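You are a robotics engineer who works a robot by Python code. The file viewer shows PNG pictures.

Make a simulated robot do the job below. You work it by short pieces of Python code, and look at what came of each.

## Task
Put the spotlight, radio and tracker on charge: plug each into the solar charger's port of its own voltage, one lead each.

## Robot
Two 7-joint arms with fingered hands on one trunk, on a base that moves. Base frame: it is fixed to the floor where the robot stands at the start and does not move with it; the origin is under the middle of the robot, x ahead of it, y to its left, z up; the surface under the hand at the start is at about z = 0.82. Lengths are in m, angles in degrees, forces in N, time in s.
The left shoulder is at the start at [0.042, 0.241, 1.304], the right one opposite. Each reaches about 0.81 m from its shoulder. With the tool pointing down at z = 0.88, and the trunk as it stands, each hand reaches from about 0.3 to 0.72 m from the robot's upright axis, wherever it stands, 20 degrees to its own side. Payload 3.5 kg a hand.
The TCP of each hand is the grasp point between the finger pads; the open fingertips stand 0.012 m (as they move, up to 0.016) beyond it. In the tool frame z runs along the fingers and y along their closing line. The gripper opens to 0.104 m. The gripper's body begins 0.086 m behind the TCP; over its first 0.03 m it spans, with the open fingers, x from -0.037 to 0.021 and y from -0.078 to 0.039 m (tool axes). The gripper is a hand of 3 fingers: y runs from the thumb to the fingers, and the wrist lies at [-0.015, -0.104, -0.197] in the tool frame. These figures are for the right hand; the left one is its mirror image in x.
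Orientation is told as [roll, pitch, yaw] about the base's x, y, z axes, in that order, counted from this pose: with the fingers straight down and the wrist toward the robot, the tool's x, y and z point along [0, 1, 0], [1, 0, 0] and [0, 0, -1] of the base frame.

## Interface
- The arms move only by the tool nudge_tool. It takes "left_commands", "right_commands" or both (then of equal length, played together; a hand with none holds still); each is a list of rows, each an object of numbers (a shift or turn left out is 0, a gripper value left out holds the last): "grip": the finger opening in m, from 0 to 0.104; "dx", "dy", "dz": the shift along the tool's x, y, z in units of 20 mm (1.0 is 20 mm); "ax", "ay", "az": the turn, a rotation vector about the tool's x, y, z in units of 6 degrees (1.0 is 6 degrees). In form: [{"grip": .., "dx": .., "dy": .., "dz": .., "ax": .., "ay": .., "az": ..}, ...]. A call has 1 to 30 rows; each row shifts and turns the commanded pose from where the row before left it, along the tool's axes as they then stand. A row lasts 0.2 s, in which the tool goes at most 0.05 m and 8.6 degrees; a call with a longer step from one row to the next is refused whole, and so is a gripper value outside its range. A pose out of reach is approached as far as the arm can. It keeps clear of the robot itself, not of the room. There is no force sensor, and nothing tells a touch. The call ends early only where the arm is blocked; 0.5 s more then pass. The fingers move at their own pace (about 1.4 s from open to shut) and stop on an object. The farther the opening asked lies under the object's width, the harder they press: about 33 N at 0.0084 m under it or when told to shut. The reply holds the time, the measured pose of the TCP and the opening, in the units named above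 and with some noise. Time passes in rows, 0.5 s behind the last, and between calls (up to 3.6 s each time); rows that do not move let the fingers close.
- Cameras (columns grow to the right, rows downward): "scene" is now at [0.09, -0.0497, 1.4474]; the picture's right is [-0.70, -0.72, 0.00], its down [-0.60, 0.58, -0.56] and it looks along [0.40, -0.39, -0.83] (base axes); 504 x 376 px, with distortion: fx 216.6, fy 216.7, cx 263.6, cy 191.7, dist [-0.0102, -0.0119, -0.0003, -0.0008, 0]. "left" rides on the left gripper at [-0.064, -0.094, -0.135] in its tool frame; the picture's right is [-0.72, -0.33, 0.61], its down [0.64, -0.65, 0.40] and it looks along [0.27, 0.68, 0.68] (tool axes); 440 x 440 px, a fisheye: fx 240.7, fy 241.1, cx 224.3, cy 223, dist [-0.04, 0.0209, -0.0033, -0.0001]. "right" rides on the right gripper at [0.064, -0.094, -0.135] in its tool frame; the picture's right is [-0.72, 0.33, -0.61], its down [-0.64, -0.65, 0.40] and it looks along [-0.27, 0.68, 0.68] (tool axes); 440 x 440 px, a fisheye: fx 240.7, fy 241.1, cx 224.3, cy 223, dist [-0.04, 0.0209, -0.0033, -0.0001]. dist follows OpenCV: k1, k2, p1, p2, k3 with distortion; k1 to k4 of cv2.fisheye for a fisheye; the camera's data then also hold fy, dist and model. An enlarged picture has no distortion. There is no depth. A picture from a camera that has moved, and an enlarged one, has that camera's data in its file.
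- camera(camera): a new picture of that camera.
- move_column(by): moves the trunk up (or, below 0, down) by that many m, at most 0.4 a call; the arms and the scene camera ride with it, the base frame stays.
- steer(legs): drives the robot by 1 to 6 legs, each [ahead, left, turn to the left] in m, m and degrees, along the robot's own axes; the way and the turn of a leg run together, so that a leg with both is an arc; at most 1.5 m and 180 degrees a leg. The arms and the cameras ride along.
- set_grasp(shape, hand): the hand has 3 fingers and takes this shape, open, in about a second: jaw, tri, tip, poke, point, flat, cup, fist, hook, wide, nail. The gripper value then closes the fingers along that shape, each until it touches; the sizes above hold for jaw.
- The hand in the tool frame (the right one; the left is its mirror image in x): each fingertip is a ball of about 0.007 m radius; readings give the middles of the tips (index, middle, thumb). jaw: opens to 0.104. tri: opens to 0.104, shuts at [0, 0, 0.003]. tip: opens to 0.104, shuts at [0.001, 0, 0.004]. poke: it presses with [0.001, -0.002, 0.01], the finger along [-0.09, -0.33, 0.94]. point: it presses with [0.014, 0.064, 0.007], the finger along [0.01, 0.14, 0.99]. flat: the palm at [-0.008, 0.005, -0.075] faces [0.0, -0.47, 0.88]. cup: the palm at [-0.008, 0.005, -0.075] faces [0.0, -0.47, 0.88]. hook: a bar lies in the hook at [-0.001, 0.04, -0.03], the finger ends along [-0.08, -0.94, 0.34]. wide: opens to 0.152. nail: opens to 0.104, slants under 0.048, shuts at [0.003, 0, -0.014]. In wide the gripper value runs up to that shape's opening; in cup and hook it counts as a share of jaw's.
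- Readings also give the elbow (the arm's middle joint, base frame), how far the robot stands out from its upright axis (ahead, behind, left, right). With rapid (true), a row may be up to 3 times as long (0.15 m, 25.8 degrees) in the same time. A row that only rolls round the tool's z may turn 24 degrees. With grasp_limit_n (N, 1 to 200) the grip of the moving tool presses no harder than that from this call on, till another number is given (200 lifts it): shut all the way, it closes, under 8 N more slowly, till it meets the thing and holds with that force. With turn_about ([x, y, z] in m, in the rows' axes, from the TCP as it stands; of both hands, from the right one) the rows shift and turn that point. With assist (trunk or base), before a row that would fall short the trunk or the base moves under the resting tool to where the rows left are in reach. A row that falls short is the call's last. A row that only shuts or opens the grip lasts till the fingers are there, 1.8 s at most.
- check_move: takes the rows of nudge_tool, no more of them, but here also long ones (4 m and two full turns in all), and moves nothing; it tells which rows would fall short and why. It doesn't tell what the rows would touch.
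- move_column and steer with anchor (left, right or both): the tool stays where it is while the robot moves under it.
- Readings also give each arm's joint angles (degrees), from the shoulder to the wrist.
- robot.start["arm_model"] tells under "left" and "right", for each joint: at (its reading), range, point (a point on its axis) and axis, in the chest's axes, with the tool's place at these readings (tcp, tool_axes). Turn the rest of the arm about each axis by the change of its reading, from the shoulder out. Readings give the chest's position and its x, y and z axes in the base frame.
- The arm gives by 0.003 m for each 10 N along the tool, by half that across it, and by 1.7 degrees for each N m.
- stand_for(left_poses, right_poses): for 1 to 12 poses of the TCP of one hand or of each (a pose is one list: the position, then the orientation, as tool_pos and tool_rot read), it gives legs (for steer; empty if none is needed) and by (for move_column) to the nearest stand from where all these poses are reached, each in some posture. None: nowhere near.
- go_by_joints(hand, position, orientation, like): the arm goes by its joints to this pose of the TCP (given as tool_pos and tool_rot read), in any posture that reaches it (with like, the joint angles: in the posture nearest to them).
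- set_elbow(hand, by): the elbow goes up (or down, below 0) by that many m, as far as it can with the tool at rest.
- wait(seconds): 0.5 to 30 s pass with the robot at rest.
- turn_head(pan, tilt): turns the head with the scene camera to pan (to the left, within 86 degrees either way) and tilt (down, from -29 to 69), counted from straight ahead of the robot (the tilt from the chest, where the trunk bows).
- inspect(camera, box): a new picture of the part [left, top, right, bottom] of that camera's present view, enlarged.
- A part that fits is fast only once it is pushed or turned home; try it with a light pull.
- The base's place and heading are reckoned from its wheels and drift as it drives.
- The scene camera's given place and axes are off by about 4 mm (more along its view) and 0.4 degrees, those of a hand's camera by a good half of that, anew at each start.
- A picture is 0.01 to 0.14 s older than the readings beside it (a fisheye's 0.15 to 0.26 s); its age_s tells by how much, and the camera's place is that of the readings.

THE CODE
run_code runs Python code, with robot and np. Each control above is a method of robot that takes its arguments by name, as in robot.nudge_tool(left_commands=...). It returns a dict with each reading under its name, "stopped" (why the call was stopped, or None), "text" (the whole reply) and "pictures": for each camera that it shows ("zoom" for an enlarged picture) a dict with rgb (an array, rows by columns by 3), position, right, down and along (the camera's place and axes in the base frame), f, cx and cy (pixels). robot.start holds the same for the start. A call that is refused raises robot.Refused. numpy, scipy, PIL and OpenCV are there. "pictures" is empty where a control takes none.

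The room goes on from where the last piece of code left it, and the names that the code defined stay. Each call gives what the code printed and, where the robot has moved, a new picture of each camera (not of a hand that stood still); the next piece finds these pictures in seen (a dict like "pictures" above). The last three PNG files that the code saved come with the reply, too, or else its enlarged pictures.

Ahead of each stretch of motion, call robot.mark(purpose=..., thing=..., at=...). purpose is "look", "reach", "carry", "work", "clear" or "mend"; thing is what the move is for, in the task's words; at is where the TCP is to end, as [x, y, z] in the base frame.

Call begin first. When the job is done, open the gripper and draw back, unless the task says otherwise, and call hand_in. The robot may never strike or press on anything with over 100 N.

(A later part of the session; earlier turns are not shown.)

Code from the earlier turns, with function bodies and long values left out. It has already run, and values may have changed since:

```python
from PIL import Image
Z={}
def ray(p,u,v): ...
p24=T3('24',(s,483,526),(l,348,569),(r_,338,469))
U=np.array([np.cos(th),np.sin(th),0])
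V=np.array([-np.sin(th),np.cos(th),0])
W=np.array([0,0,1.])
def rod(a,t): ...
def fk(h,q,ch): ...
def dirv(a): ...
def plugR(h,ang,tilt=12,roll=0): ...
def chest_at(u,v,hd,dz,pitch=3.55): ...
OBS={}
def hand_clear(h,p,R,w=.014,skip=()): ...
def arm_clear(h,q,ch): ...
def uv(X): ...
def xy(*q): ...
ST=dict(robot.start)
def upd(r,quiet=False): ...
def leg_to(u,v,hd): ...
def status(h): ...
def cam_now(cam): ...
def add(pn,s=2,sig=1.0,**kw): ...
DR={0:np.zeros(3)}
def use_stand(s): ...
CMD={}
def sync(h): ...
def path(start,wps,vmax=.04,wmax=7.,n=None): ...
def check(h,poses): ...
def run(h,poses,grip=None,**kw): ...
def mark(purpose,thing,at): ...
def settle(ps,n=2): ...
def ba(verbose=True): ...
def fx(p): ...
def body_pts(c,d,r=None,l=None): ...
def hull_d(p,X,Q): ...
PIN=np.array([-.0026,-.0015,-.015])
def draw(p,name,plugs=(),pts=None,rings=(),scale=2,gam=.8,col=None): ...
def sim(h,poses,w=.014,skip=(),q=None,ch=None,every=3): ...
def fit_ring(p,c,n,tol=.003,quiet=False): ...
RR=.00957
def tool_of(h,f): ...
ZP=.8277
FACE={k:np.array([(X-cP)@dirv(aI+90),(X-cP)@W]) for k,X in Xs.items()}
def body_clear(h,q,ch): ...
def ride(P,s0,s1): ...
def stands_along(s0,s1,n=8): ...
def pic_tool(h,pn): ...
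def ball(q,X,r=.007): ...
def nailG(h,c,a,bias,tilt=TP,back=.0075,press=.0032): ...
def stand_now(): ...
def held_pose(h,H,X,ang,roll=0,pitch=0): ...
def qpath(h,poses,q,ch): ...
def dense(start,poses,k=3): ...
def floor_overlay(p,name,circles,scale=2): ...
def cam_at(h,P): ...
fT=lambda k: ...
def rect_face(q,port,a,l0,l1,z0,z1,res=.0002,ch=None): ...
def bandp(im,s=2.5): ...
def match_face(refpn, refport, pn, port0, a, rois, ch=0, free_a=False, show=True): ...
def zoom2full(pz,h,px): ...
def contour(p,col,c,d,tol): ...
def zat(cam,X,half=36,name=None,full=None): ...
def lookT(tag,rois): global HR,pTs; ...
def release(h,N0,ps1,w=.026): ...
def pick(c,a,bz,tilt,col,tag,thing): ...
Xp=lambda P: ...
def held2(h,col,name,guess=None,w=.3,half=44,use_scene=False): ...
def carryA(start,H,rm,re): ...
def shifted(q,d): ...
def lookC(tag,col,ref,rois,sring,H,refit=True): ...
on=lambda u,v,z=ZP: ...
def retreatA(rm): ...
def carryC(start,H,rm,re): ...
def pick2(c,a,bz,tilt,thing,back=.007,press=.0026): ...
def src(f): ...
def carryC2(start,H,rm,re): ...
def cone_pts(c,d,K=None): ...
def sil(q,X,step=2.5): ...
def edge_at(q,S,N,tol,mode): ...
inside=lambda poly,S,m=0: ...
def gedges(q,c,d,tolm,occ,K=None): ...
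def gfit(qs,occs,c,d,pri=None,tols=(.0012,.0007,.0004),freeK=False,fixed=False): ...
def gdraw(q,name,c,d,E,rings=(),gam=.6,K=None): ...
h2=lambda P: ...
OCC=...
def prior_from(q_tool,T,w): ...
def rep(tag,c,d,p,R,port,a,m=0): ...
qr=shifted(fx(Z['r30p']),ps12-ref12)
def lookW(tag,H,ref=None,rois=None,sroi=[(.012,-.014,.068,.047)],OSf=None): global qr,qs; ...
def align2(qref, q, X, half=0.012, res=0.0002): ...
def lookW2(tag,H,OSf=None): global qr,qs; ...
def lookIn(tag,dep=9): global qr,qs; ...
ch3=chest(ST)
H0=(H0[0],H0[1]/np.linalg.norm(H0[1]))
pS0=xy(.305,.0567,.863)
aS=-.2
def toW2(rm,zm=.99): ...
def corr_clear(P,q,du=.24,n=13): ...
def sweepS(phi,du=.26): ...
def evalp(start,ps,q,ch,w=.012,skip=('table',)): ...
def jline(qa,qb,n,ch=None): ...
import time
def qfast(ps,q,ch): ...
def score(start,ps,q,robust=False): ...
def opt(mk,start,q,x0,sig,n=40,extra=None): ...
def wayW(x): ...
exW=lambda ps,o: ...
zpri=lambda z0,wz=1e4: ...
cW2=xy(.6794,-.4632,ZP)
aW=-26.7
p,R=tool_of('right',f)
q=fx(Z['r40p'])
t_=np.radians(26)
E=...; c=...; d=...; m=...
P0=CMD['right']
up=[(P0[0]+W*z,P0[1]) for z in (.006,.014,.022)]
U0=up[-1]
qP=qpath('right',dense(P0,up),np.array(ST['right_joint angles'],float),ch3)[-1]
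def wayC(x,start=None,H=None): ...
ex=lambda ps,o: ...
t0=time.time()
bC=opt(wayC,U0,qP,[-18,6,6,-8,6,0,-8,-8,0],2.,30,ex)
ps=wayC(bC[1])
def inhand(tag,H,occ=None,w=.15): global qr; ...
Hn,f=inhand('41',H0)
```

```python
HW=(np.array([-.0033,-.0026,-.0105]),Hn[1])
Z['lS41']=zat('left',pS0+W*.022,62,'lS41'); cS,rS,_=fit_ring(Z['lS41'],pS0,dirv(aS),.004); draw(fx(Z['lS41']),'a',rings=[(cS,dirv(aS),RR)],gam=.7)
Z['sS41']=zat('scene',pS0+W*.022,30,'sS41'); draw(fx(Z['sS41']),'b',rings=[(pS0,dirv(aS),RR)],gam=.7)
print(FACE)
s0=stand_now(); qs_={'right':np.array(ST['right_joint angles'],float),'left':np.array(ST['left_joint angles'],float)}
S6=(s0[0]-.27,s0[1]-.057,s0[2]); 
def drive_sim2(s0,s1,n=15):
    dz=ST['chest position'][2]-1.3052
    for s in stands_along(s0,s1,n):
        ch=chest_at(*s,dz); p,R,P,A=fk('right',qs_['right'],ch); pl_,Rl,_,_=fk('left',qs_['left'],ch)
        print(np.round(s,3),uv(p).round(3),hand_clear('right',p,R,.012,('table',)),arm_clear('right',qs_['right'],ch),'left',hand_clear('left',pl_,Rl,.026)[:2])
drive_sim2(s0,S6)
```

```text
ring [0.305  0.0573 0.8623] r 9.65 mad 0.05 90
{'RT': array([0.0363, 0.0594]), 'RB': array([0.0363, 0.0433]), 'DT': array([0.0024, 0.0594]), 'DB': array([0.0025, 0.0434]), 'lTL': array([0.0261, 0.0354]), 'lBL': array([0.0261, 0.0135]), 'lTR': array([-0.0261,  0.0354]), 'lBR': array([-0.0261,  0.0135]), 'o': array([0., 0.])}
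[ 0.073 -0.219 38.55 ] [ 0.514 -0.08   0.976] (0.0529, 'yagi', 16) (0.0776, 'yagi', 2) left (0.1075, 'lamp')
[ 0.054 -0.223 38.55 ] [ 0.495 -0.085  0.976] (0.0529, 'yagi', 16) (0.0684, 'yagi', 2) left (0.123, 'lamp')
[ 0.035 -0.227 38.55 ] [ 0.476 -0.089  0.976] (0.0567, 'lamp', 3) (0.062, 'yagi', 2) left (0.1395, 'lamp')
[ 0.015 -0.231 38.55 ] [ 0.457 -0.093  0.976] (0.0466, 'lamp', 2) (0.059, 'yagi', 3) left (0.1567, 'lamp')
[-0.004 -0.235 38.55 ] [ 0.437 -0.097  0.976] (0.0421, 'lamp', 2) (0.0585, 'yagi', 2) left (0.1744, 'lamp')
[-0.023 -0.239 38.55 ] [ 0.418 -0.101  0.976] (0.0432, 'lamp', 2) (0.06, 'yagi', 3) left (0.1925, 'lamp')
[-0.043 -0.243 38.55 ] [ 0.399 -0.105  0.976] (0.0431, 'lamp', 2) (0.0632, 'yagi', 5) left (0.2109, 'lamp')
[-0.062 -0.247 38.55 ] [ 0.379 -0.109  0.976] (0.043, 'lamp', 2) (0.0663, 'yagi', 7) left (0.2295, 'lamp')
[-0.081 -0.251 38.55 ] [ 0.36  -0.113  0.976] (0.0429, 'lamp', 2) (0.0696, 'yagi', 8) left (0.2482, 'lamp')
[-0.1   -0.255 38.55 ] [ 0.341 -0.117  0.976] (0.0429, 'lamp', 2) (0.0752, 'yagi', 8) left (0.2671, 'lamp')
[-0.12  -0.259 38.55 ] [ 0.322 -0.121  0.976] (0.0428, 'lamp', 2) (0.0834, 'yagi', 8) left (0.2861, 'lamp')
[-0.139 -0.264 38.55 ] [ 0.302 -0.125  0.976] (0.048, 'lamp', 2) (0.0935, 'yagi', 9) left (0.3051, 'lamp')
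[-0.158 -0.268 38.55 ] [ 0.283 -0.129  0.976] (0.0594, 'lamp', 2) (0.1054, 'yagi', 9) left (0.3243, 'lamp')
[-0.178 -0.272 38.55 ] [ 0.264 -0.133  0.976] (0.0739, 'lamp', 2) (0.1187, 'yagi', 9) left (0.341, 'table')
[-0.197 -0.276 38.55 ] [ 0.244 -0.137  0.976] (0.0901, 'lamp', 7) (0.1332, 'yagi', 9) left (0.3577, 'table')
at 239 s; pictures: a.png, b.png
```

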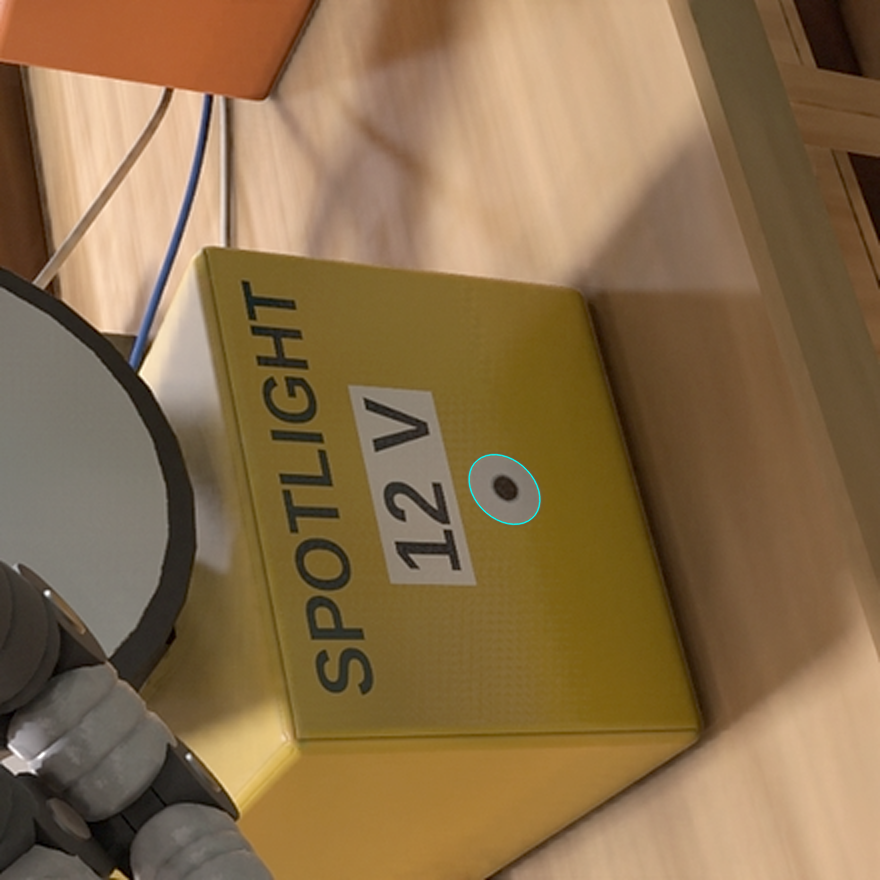

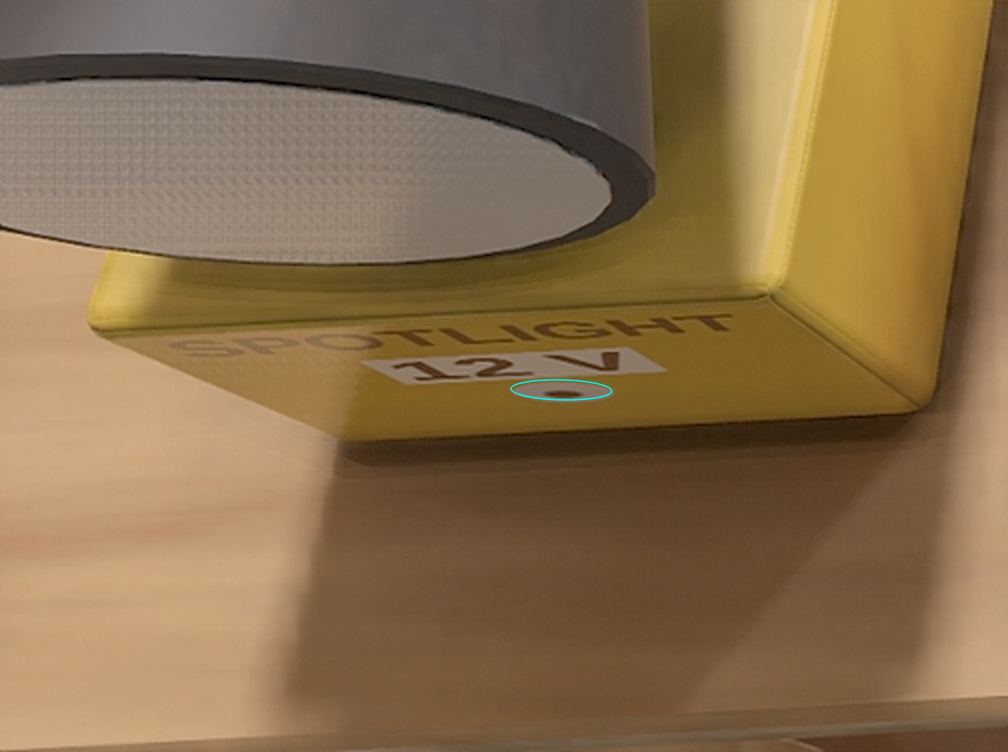

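```python
refS=cS.copy(); nS_=dirv(aS); lS_=dirv(aS+90); dz=ST['chest position'][2]-1.3052
def toS(start,H,ro,port=None):
    port=refS if port is None else port
    return path(start,[held_pose('right',H,port-U*.045-V*.075+W*.06,-4,ro*.4-6),held_pose('right',H,port-U*.035-V*.012+W*.012,aS,ro*.9),held_pose('right',H,port-nS_*.012,aS,ro)],vmax=.03,wmax=5.)
for S7 in (S6,(S6[0],S6[1]+.09,S6[2]),(S6[0]+.02,S6[1]+.12,S6[2]),(S6[0]+.01,S6[1]+.2,25),(S6[0]+.02,S6[1]+.26,15)):
    ch_=chest_at(*S7,dz); st=ride(CMD['right'],s0,S7); print(np.round(S7,3),'tcp',uv(st[0]).round(3))
    for ro in (0,8):
        ps=toS(st,HW,ro); e_=evalp(st,ps,qs_['right'],ch_); print('   ',ro,e_,'body %.3f'%body_clear('right',e_['q'],ch_))
    lc=ride((cam_now('left')['position'],np.eye(3)),s0,S7)[0]; print('    left cam',uv(lc).round(3))
```

```text
[-0.197 -0.276 38.55 ] tcp [ 0.247 -0.137  0.974]
    0 {'q': array([ 63.,  12., -91.,  61.,  39., -35.,  14.]), 'step': 11, 'trav': 176, 'hand': (0.0238, 'spot'), 'arm': (0.0565, 'lamp'), 'mar': 29, 'err': np.float64(0.0), 'n': 10} body 0.091
    8 {'q': array([ 60.,  15., -90.,  65.,  26., -28.,  24.]), 'step': 10, 'trav': 175, 'hand': (0.0238, 'spot'), 'arm': (0.0665, 'lamp'), 'mar': 29, 'err': np.float64(0.0), 'n': 10} body 0.096
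    left cam [-0.233  0.173  1.056]
[-0.197 -0.186 38.55 ] tcp [ 0.247 -0.047  0.974]
    0 {'q': array([ 60.,  30., -92.,  85.,  28., -38.,  23.]), 'step': 8, 'trav': 134, 'hand': (0.0238, 'spot'), 'arm': (0.0565, 'lamp'), 'mar': 28, 'err': np.float64(0.0), 'n': 8} body 0.129
    8 {'q': array([ 56.,  33., -90.,  87.,  16., -31.,  32.]), 'step': 8, 'trav': 150, 'hand': (0.0238, 'spot'), 'arm': (0.0665, 'lamp'), 'mar': 27, 'err': np.float64(0.0), 'n': 9} body 0.133
    left cam [-0.233  0.263  1.056]
[-0.177 -0.156 38.55 ] tcp [ 0.267 -0.017  0.974]
    0 {'q': array([ 58.,  35., -93.,  94.,  22., -41.,  29.]), 'step': 8, 'trav': 138, 'hand': (0.0238, 'spot'), 'arm': (0.0565, 'lamp'), 'mar': 25, 'err': np.float64(0.0), 'n': 8} body 0.138
    8 {'q': array([ 54.,  38., -91.,  95.,  10., -34.,  37.]), 'step': 7, 'trav': 161, 'hand': (0.0238, 'spot'), 'arm': (0.0665, 'lamp'), 'mar': 24, 'err': np.float64(0.0), 'n': 9} body 0.143
    left cam [-0.213  0.293  1.056]
[-0.187 -0.076 25.   ] tcp [ 0.277 -0.045  0.974]
    0 {'q': array([ 60.,  32., -95.,  92.,  31., -35.,  14.]), 'step': 8, 'trav': 150, 'hand': (0.0051, 'lamp'), 'arm': (0.0565, 'lamp'), 'mar': 23, 'err': np.float64(0.0), 'n': 10} body 0.133
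    8 {'q': array([ 56.,  35., -93.,  93.,  22., -27.,  20.]), 'step': 7, 'trav': 165, 'hand': (0.0047, 'lamp'), 'arm': (0.0665, 'lamp'), 'mar': 23, 'err': np.float64(0.0), 'n': 11} body 0.137
    left cam [-0.117  0.369  1.056]
[-0.177 -0.016 15.   ] tcp [ 0.286 -0.066  0.974]
    0 {'q': array([ 61.,  30., -98.,  93.,  37., -32.,   4.]), 'step': 8, 'trav': 167, 'hand': (-0.0002, 'lamp'), 'arm': (0.0565, 'lamp'), 'mar': 22, 'err': np.float64(0.0), 'n': 12} body 0.129
    8 {'q': array([ 58.,  33., -97.,  93.,  32., -22.,   7.]), 'step': 8, 'trav': 182, 'hand': (-0.0002, 'lamp'), 'arm': (0.0665, 'lamp'), 'mar': 21, 'err': np.float64(0.0), 'n': 12} body 0.134
    left cam [-0.03   0.41   1.056]
at 239 s; pictures: none, as the robot has not moved
```

```python
leg=leg_to(*S6); print(np.round(leg,3))
mark('carry','white lead plug to the spotlight',ride(CMD['right'],s0,S6)[0])
r=upd(robot.steer(legs=[leg])); print(r['stopped'],np.round(stand_now(),4))
STAND=6; DR[6]=DR[5].copy(); use_stand(6); sync('right'); sync('left'); status('right'); print(ST['right_fingertips'])
Z['s42']=zat('scene',xy(.40,-.15,.88),95,'s42'); draw(fx(Z['s42']),'b',pts=np.array([pS0,p24]))
Z['s42S']=zat('scene',pS0+W*.022,26,'s42S'); draw(fx(Z['s42S']),'c',rings=[(pS0,nS_,RR)],gam=.7)
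Z['r42S']=zat('right',pS0+W*.02,70,'r42S'); draw(fx(Z['r42S']),'a',rings=[(pS0,nS_,RR)],gam=.7);
```

```text
[-0.247  0.124 -0.   ]
None [-0.1937 -0.2744 38.4504]
right uvz [ 0.2443 -0.1342  0.9757] rot [-19.6, 17.9, 60.4] w 0.0078 q [ 72.9  41.1 -88.8 116.3  45.6 -78.4  27.9] elb [ 0.2737 -0.4277  1.2192] (0.1322, 'yagi', 9)
[[0.0032, 0.0104, -0.0144], [-0.0077, -0.0019, -0.0594], [0.0025, -0.0125, -0.0156]]
at 241 s; pictures: scene, right, left, b.png, c.png, a.png
```

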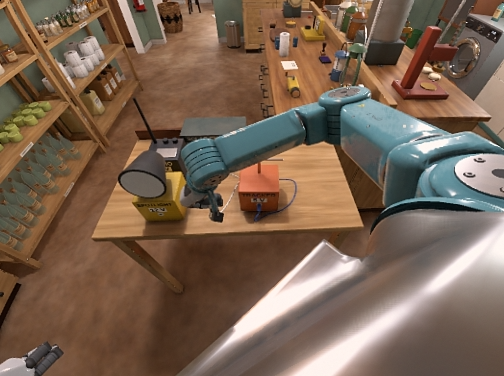

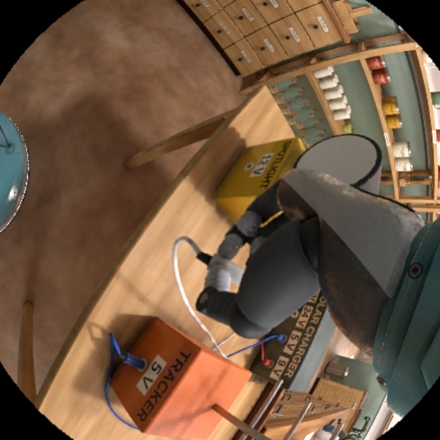

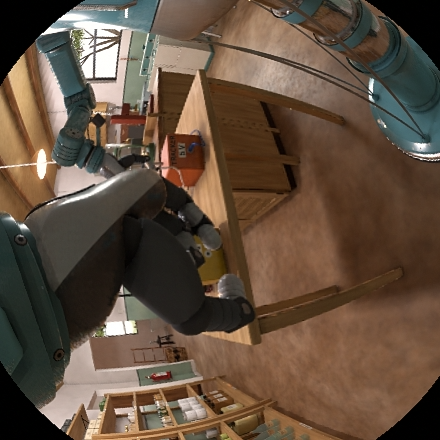

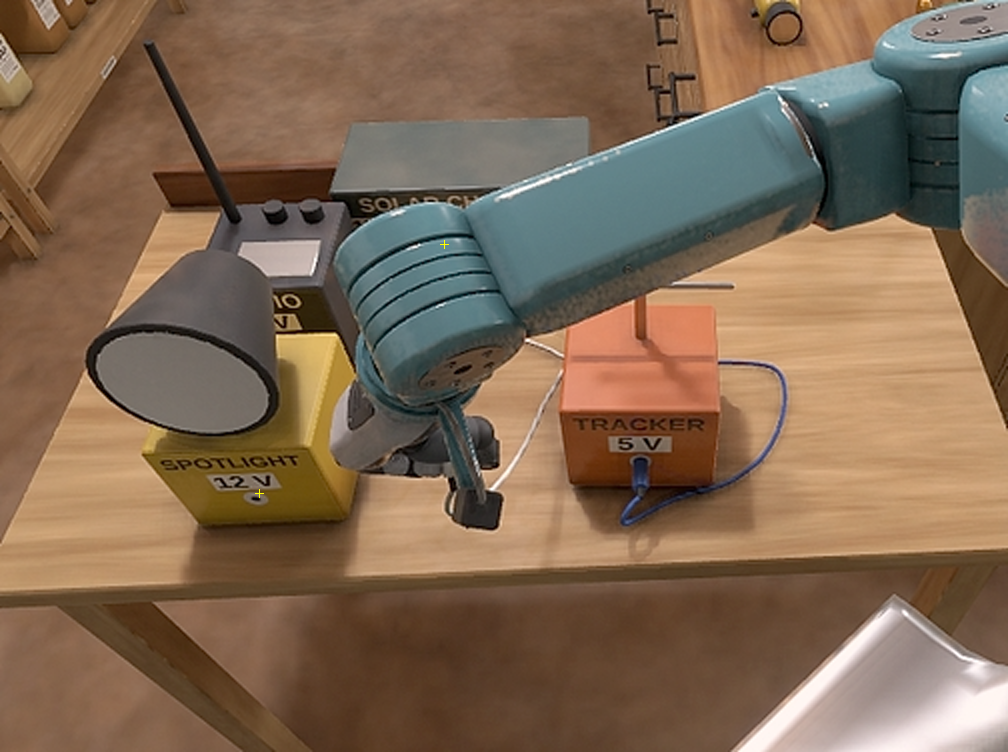

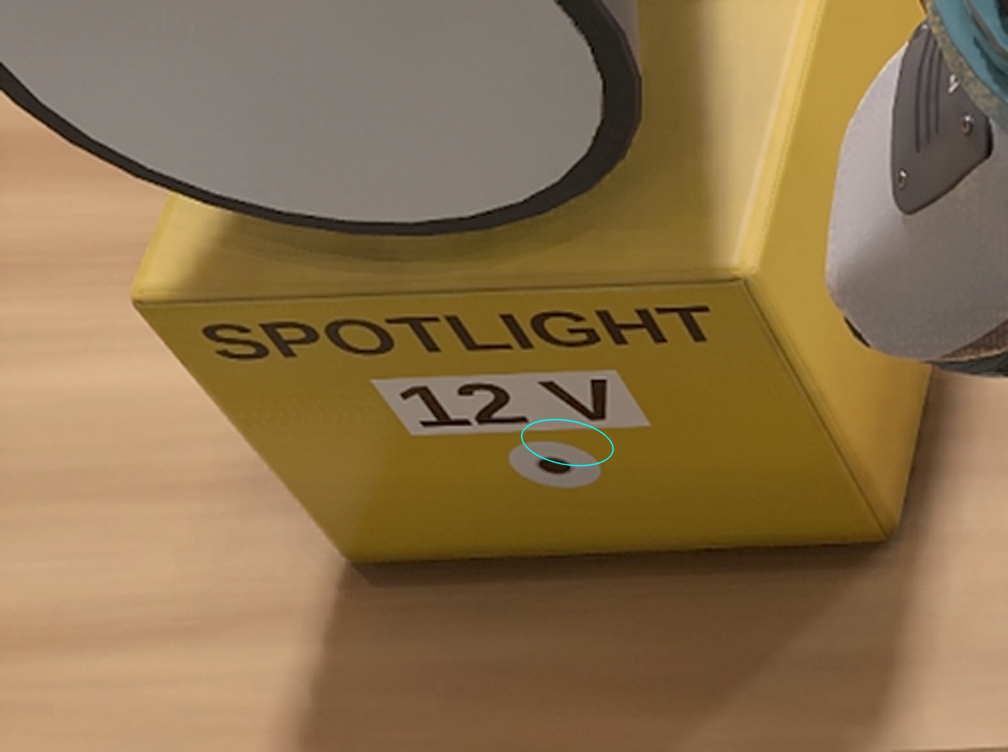

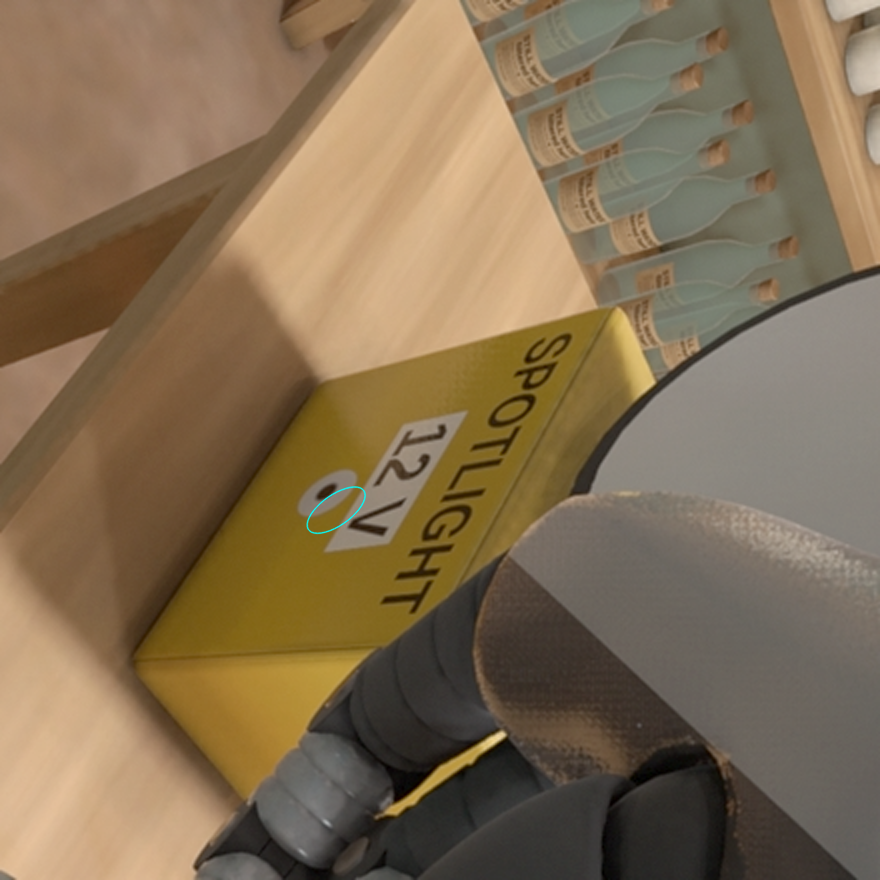

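```python
f=cam_now('right'); Z['r42c']=zat('right',xy(.45,-.19,.85),60,'r42c',f); draw(fx(Z['r42c']),'a',gam=.7)
Z['s42c']=zat('scene',xy(.45,-.26,.86),36,'s42c'); draw(fx(Z['s42c']),'b',gam=.8)
def hit(pn,px,z):
    o,dd=ray(fx(Z[pn]),*h2(px)); return o+dd*(z-o[2])/dd[2]
c1=hit('s42S',(555,465),.8628); c2=hit('r42S',(327,493),.8628); print(uv(c1),uv(c2))
c1,_,_=fit_ring(Z['s42S'],c1,nS_); c2,_,_=fit_ring(Z['r42S'],c2,nS_)
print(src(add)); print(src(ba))
```

```text
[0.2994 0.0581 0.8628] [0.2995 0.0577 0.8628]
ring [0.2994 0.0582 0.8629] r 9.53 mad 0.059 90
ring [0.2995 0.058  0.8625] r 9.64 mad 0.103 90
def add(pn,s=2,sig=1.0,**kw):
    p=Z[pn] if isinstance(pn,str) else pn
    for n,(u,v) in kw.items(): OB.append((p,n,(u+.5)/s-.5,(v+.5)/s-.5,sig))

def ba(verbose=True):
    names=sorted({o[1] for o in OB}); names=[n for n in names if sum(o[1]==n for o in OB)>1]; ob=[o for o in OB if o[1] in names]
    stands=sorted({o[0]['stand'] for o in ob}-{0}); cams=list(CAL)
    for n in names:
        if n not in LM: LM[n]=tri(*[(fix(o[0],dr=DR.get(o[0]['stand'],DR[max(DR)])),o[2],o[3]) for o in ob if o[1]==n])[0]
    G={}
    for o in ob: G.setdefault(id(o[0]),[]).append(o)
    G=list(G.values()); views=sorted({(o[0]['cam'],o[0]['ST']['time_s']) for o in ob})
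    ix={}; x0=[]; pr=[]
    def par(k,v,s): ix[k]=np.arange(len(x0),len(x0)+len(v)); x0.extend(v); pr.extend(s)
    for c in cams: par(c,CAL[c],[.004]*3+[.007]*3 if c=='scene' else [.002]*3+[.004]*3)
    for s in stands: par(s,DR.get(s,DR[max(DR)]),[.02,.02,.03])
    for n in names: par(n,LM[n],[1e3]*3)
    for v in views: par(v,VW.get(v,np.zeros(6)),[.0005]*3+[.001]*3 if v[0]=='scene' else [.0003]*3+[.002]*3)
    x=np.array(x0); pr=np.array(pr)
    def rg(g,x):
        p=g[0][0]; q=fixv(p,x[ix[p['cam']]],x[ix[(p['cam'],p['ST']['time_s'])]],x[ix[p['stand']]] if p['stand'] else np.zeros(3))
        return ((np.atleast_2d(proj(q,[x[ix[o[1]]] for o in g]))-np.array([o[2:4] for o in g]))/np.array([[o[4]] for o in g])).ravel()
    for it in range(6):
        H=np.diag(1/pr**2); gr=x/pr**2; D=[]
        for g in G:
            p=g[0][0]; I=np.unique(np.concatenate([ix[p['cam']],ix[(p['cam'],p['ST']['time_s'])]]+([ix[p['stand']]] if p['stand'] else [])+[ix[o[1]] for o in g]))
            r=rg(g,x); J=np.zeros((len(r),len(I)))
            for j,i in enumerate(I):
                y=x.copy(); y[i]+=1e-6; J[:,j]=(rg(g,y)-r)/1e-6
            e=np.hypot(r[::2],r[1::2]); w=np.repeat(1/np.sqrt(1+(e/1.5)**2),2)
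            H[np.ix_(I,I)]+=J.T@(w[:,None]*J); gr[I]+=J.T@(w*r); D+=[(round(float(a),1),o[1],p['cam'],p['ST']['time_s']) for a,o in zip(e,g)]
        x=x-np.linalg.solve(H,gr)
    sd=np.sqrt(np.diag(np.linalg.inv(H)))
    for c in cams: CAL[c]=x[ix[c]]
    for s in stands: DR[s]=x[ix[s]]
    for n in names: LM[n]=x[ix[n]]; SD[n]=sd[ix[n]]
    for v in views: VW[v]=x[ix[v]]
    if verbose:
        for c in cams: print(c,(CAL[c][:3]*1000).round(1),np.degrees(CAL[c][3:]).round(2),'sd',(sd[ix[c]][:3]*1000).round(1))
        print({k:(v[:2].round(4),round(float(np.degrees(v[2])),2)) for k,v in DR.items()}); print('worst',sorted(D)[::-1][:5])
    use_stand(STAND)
at 241 s; pictures: a.png, b.png
```

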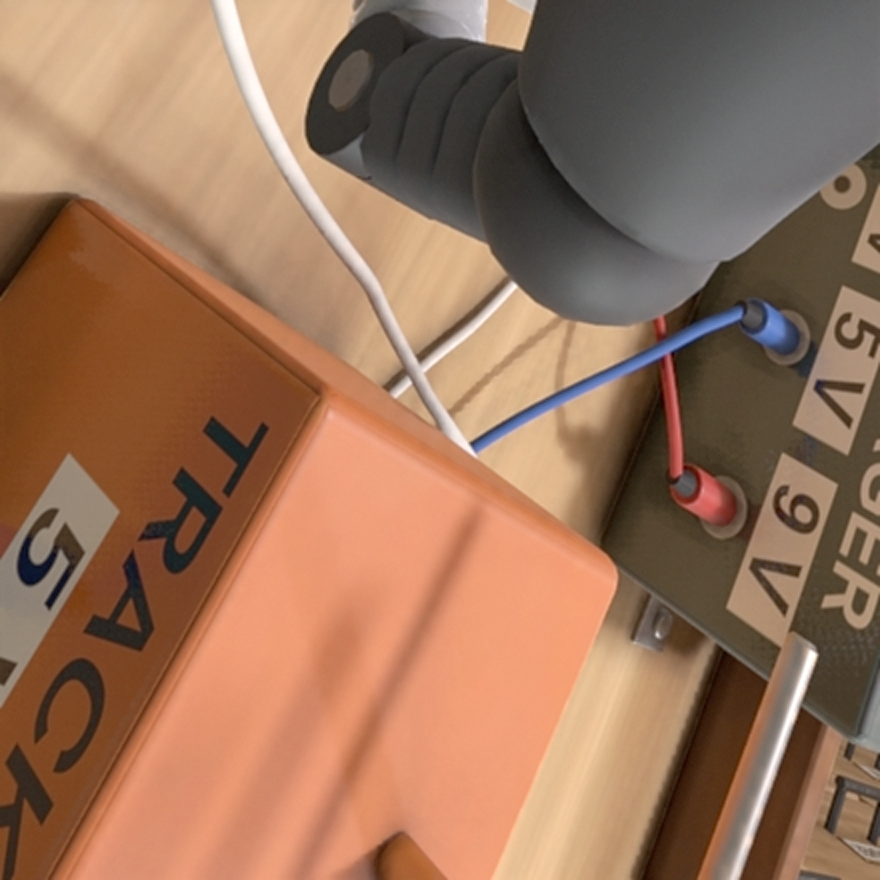

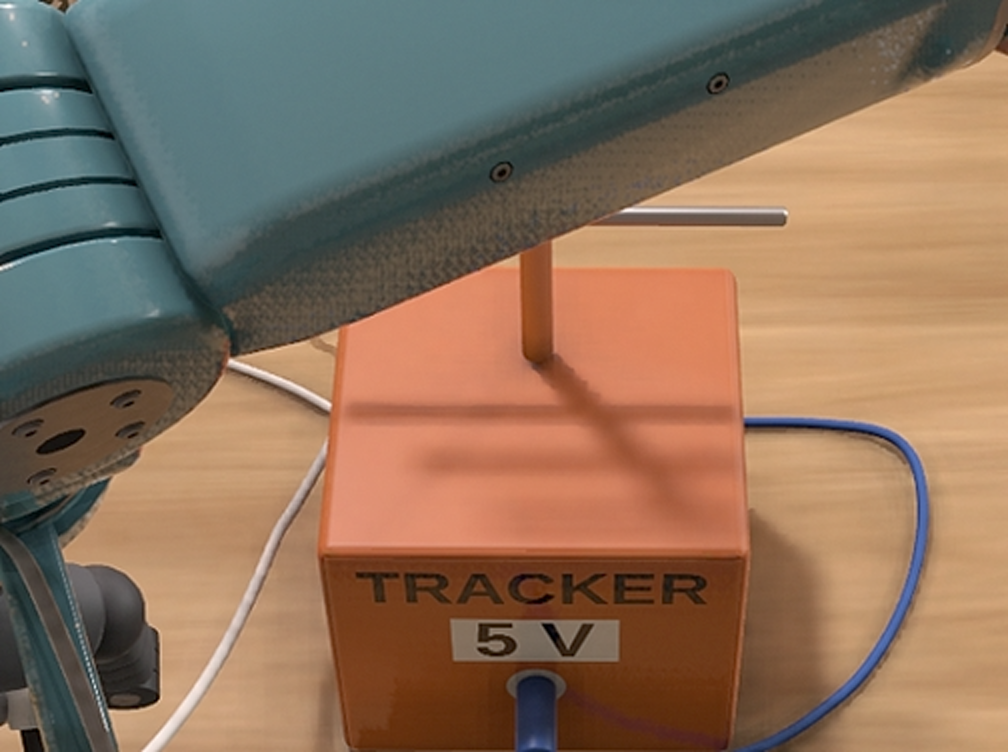

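```python
pS6=(c1+c2)/2; 
a1,a2=hit('s42S',(352,561),.8215),hit('s42S',(886,541),.8215); print(uv(a1),uv(a2),np.degrees(np.arctan2(-(a1-a2)@U,(a1-a2)@V)))
b1,b2=hit('sS41',(342,442),.8215),hit('sS41',(918,412),.8215); print(uv(b1),uv(b2),np.degrees(np.arctan2(-(b1-b2)@U,(b1-b2)@V)))
# rectified reference of the face, made once from the left camera's picture
def rectimg(q,port,a): return rect_face(q,port,a,.066,-.066,.07,-.043,ch=None)
ims=[rectimg(fx(Z['lS41']),refS,aS),rectimg(fx(Z['s42S']),pS6,aS),rectimg(fx(Z['r42S']),pS6,aS)]
ims=[np.clip((i-np.percentile(i,2))/(np.percentile(i,98)-np.percentile(i,2)),0,1)*255 for i in ims]; Image.fromarray(np.stack(ims,-1).astype(np.uint8)).save('a.png')
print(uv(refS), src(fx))
```

```text
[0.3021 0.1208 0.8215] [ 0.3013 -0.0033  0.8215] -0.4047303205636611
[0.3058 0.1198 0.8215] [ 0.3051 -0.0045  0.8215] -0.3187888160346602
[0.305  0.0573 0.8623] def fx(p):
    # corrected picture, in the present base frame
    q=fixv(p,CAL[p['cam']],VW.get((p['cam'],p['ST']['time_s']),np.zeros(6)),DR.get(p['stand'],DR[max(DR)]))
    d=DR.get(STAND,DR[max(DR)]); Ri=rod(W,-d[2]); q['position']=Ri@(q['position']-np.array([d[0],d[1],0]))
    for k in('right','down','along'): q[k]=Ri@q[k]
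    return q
at 241 s; pictures: a.png
```

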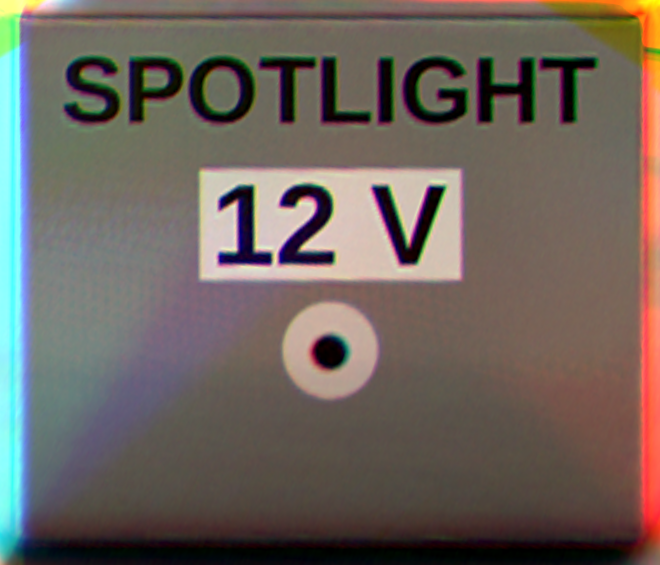

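```python
aS=-.3; nS_=dirv(aS); lS_=dirv(aS+90); dO=uv(pS6)-uv(pS0); print(dO)
for k,o in list(OBS.items()):
    if o[0]=='b': OBS[k]=('b',o[1]+[dO[0],dO[1],0],o[2],o[3])
    elif o[0]=='c': OBS[k]=('c',o[1]+[dO[0],dO[1],0],o[2]+[dO[0],dO[1],0],*o[3:])
    elif o[0]=='cone': OBS[k]=('cone',o[1]+dO[0],o[2]+dO[0],o[3]+dO[1],*o[4:])
Hn,f=inhand('42',HW)
HW=(np.array([-.0033,-.0026,-.0105]),Hn[1])
ps=toS(CMD['right'],HW,5,pS6); sim('right',ps,w=.012,every=1); check('right',ps)
```

```text
[-0.0055  0.0014 -0.0003]
held n=50 [-0.0047 -0.0022 -0.013 ] [-0.9394 -0.0872 -0.3316] head -1.2 pitch 38.6 tip [ -40.73 -189.45  140.91] 0.086
0 [ 0.242 -0.132  0.976] [ 73.  41. -88. 116.  47. -77.  28.] e 0.0 elb [ 0.28 -0.43  1.22] (0.0841, 'lamp', 7) (0.1279, 'yagi', 9)
1 [ 0.237 -0.123  0.974] [ 72.  41. -87. 114.  50. -73.  26.] e 0.0 elb [ 0.28 -0.43  1.22] (0.0799, 'lamp', 7) (0.1263, 'yagi', 9)
2 [ 0.232 -0.112  0.97 ] [ 71.  41. -85. 111.  54. -69.  24.] e 0.0 elb [ 0.27 -0.43  1.21] (0.0733, 'lamp', 7) (0.1223, 'yagi', 8)
3 [ 0.229 -0.1    0.964] [ 70.  41. -84. 108.  58. -65.  21.] e 0.0 elb [ 0.27 -0.43  1.21] (0.065, 'lamp', 7) (0.1169, 'yagi', 8)
4 [ 0.227 -0.086  0.957] [ 69.  40. -83. 103.  62. -61.  17.] e 0.0 elb [ 0.27 -0.43  1.2 ] (0.0557, 'lamp', 7) (0.1104, 'yagi', 8)
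5 [ 0.226 -0.072  0.949] [ 67.  38. -82.  98.  67. -57.  12.] e 0.0 elb [ 0.27 -0.42  1.2 ] (0.0466, 'lamp', 7) (0.1035, 'yagi', 8)
6 [ 0.225 -0.056  0.94 ] [ 66.  36. -81.  92.  73. -53.   6.] e 0.0 elb [ 0.26 -0.41  1.19] (0.0393, 'lamp', 7) (0.0965, 'yagi', 5)
7 [ 0.225 -0.039  0.929] [ 64.  33. -80.  85.  80. -51.  -1.] e 0.0 elb [ 0.26 -0.4   1.18] (0.0322, 'lamp', 12) (0.0821, 'yagi', 2)
8 [ 0.224 -0.022  0.919] [ 62.  29. -78.  76.  87. -49. -10.] e 0.0 elb [ 0.25 -0.38  1.17] (0.0234, 'lamp', 13) (0.0697, 'yagi', 2)
9 [ 0.225 -0.001  0.906] [ 61.  25. -75.  68.  93. -48. -19.] e 0.0 elb [ 0.24 -0.36  1.16] (0.0104, 'lamp', 13) (0.0659, 'yagi', 3)
10 [0.227 0.021 0.889] [ 59.  19. -73.  57.  96. -47. -29.] e 0.0 elb [ 0.22 -0.34  1.15] (-0.0035, 'lamp', 14) (0.0561, 'lamp', 0)
11 [0.232 0.043 0.871] [ 58.  11. -69.  43. 101. -48. -43.] e 0.0 elb [ 0.2  -0.31  1.14] (-0.0221, 'lamp', 14) (0.0353, 'lamp', 0)
12 [0.249 0.058 0.857] [ 62.  -1. -63.  14. 108. -53. -64.] e 0.0036 elb [ 0.17 -0.25  1.16] (-0.0297, 'lamp', 14) (0.0251, 'lamp', 0)
13 [0.257 0.061 0.854] [ 59.   2. -63.  22. 106. -52. -60.] e 0.0184 elb [ 0.18 -0.26  1.15] (-0.0293, 'lamp', 14) (0.0274, 'lamp', 0)
rows 14 worst hand (-0.0297, 'lamp', 14, 12) arm (0.0251, 'lamp', 0, 12) err 0.0184 margin 12
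check: right hand would fall short: row 14 (row 14: the arm is stretched; short by 0.01 m and 0.0 degrees; the last pose is in reach with the trunk moved by -0.1 m; with assist the robot looks for a place from which the rows are in reach)
at 241 s; pictures: scene, a.png
```

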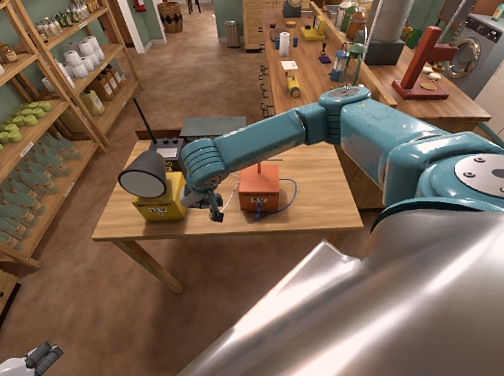

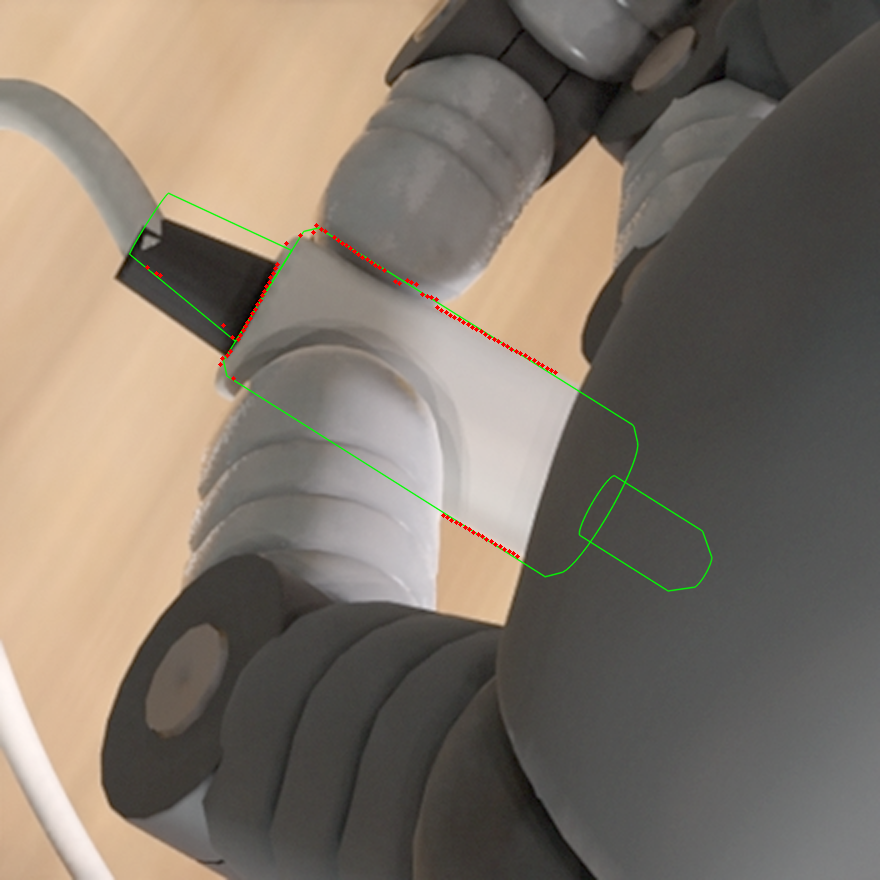

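```python
for px in ((150,594),(500,571),(850,553)): print(uv(hit('s42',px,.821)))
Z['s42e']=zat('scene',xy(.25,-.04,.821),34,'s42e'); draw(fx(Z['s42e']),'a',pts=np.array([xy(u_,v_,.821) for u_ in (.2445,) for v_ in (-.1,-.05,0,.05)]),gam=.8)
cL=xy(.292,-.088,ZP)
GL=nailG('right',cL,0,W*.0003,tilt=28,back=.007,press=.002); G18=nailG('right',cL-U*.015,0,W*.0003,tilt=18,back=.007,press=.002); HL=(G18[0]+W*.022,G18[1])
ps=path(CMD['right'],[(HL[0]+W*.05-V*.02-U*.008,plugR('right',-2,18,-4)),HL],vmax=.025,wmax=5); q_=sim('right',ps,w=.012,every=1,skip=('table',)); sim('right',[GL],w=.012,q=q_,skip=('table',)); print(PIN)
```

```text
[0.2389 0.1447 0.821 ]
[ 0.2452 -0.14    0.821 ]
[ 0.2471 -0.4351  0.821 ]
0 [ 0.247 -0.133  0.969] [ 72.  41. -89. 116.  44. -76.  28.] e 0.0 elb [ 0.27 -0.43  1.22] (0.0823, 'lamp', 7) (0.1265, 'yagi', 9)
1 [ 0.253 -0.127  0.947] [ 69.  43. -90. 114.  40. -70.  26.] e 0.0 elb [ 0.27 -0.44  1.21] (0.0756, 'lamp', 7) (0.1203, 'yagi', 8)
2 [ 0.259 -0.121  0.926] [ 66.  43. -90. 111.  36. -63.  26.] e 0.0 elb [ 0.27 -0.45  1.2 ] (0.0695, 'spot', 2) (0.1144, 'yagi', 7)
3 [ 0.265 -0.114  0.905] [ 63.  44. -91. 108.  33. -55.  25.] e 0.0 elb [ 0.26 -0.46  1.19] (0.0603, 'spot', 2) (0.1082, 'yagi', 7)
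4 [ 0.269 -0.107  0.883] [ 60.  43. -91. 104.  29. -48.  25.] e 0.0 elb [ 0.26 -0.46  1.17] (0.0546, 'spot', 2) (0.1037, 'yagi', 7)
5 [ 0.273 -0.099  0.862] [ 58.  42. -91.  99.  26. -43.  25.] e 0.0 elb [ 0.25 -0.45  1.16] (0.0469, 'spot', 6) (0.1007, 'yagi', 7)
6 [ 0.276 -0.091  0.841] [ 56.  40. -91.  94.  24. -38.  25.] e 0.0 elb [ 0.25 -0.45  1.15] (0.0389, 'spot', 6) (0.0981, 'trk', 0)
7 [ 0.277 -0.088  0.834] [ 55.  39. -91.  92.  23. -36.  25.] e 0.0 elb [ 0.24 -0.44  1.15] (0.0362, 'spot', 6) (0.0914, 'trk', 0)
rows 8 worst hand (0.0362, 'spot', 6, 7) arm (0.0914, 'trk', 0, 7) err 0.0 margin 28
0 [ 0.294 -0.088  0.813] [ 49.  36. -88.  88.   6. -39.  29.] e 0.0 elb [ 0.23 -0.44  1.12] (0.0312, 'spot', 2) (0.084, 'trk', 0)
rows 1 worst hand (0.0312, 'spot', 2, 0) arm (0.084, 'trk', 0, 0) err 0.0 margin 56
[-0.0026 -0.0015 -0.015 ]
at 241 s; pictures: a.png
```

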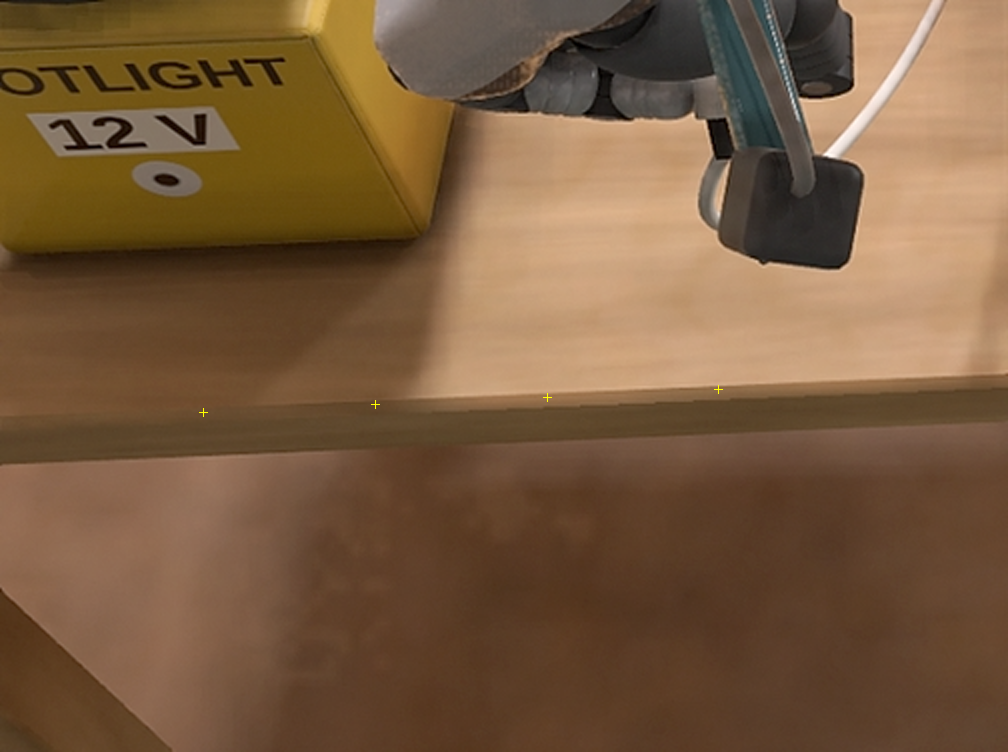

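```python
mark('mend','white lead plug that swung in the pinch',GL[0])
r=run('right',settle(ps,1)); print(ST['right_fingertips'])
def inhand2(tag,H,tls=(0,-6,6,-12,12),occ=None,w=.3):
    global qr
    f=cam_now('right'); p,R=tool_of('right',f); Z['r'+tag+'p']=zat('right',p+R@np.array([-.006,-.0015,-.009]),44,'r'+tag+'p',f); qr=fx(Z['r'+tag+'p']); best=None; T=np.array(ST['right_fingertips'])
    for piv in (H[0]-H[1]*.007,H[0]-H[1]*.007+[0,0,.0015],H[0]-H[1]*.007-[0,0,.0015]):
      for tl in tls:
        dt=rod(np.array([0,1.,0]),np.radians(tl))@H[1]
        try: c,d,K,E,m=gfit([qr],[occ or OCC],p+R@(piv+dt*.007),R@dt,prior_from((p,R),T,w),tols=(.002,.001,.0005))
        except Exception as e: continue
        n=(np.abs(hull_d(qr,body_pts(c,d),E[0][0])+.25)/E[0][2]<.12).sum()+(np.abs(hull_d(qr,cone_pts(c,d),E[0][1]))/E[0][2]<.12).sum() if len(E[0][0]) and len(E[0][1]) else 0
        if best is None or n>best[0]: best=(n,c,d,E,m)
    n,c,d,E,m=best; rep('held n=%d'%n,c,d,p,R,pS6,aS,m); print('centre',uv(c)); gdraw(qr,'a',c,d,E[0]); return ((c-p)@R,d@R),f
Hn,f=inhand2('43',(np.array([-.0045,-.002,-.013]),np.array([-.93,0,-.368])))
Z['r43w']=zat('right',CMD['right'][0],120,'r43w',f); draw(fx(Z['r43w']),'b',gam=.7)
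Z['s43']=zat('scene',CMD['right'][0],30,'s43'); draw(fx(Z['s43']),'c',gam=.8);
```

```text
right uvz [ 0.2745 -0.0891  0.8338] rot [-18.1, 0.1, 69.9] w 0.0073 q [ 55.   39.1 -91.   92.4  22.6 -36.4  25.3] elb [ 0.2451 -0.4449  1.1499] (0.0918, 'trk', 0)
  lag uvz mm [-2.6 -1.6 -0.1] deg [-0.1  -0.1   0.05]
[[0.0032, 0.0104, -0.0144], [-0.0077, -0.0019, -0.0594], [0.0013, -0.0116, -0.0164]]
held n=158 [-0.0044 -0.0029 -0.0126] [-0.9737 -0.0316 -0.2251] head -1.8 pitch 31.1 tip [  -2.01 -148.39   -4.47] 0.043
centre [ 0.2766 -0.0895  0.8461]
at 243 s; pictures: scene, right, a.png, b.png, c.png
```

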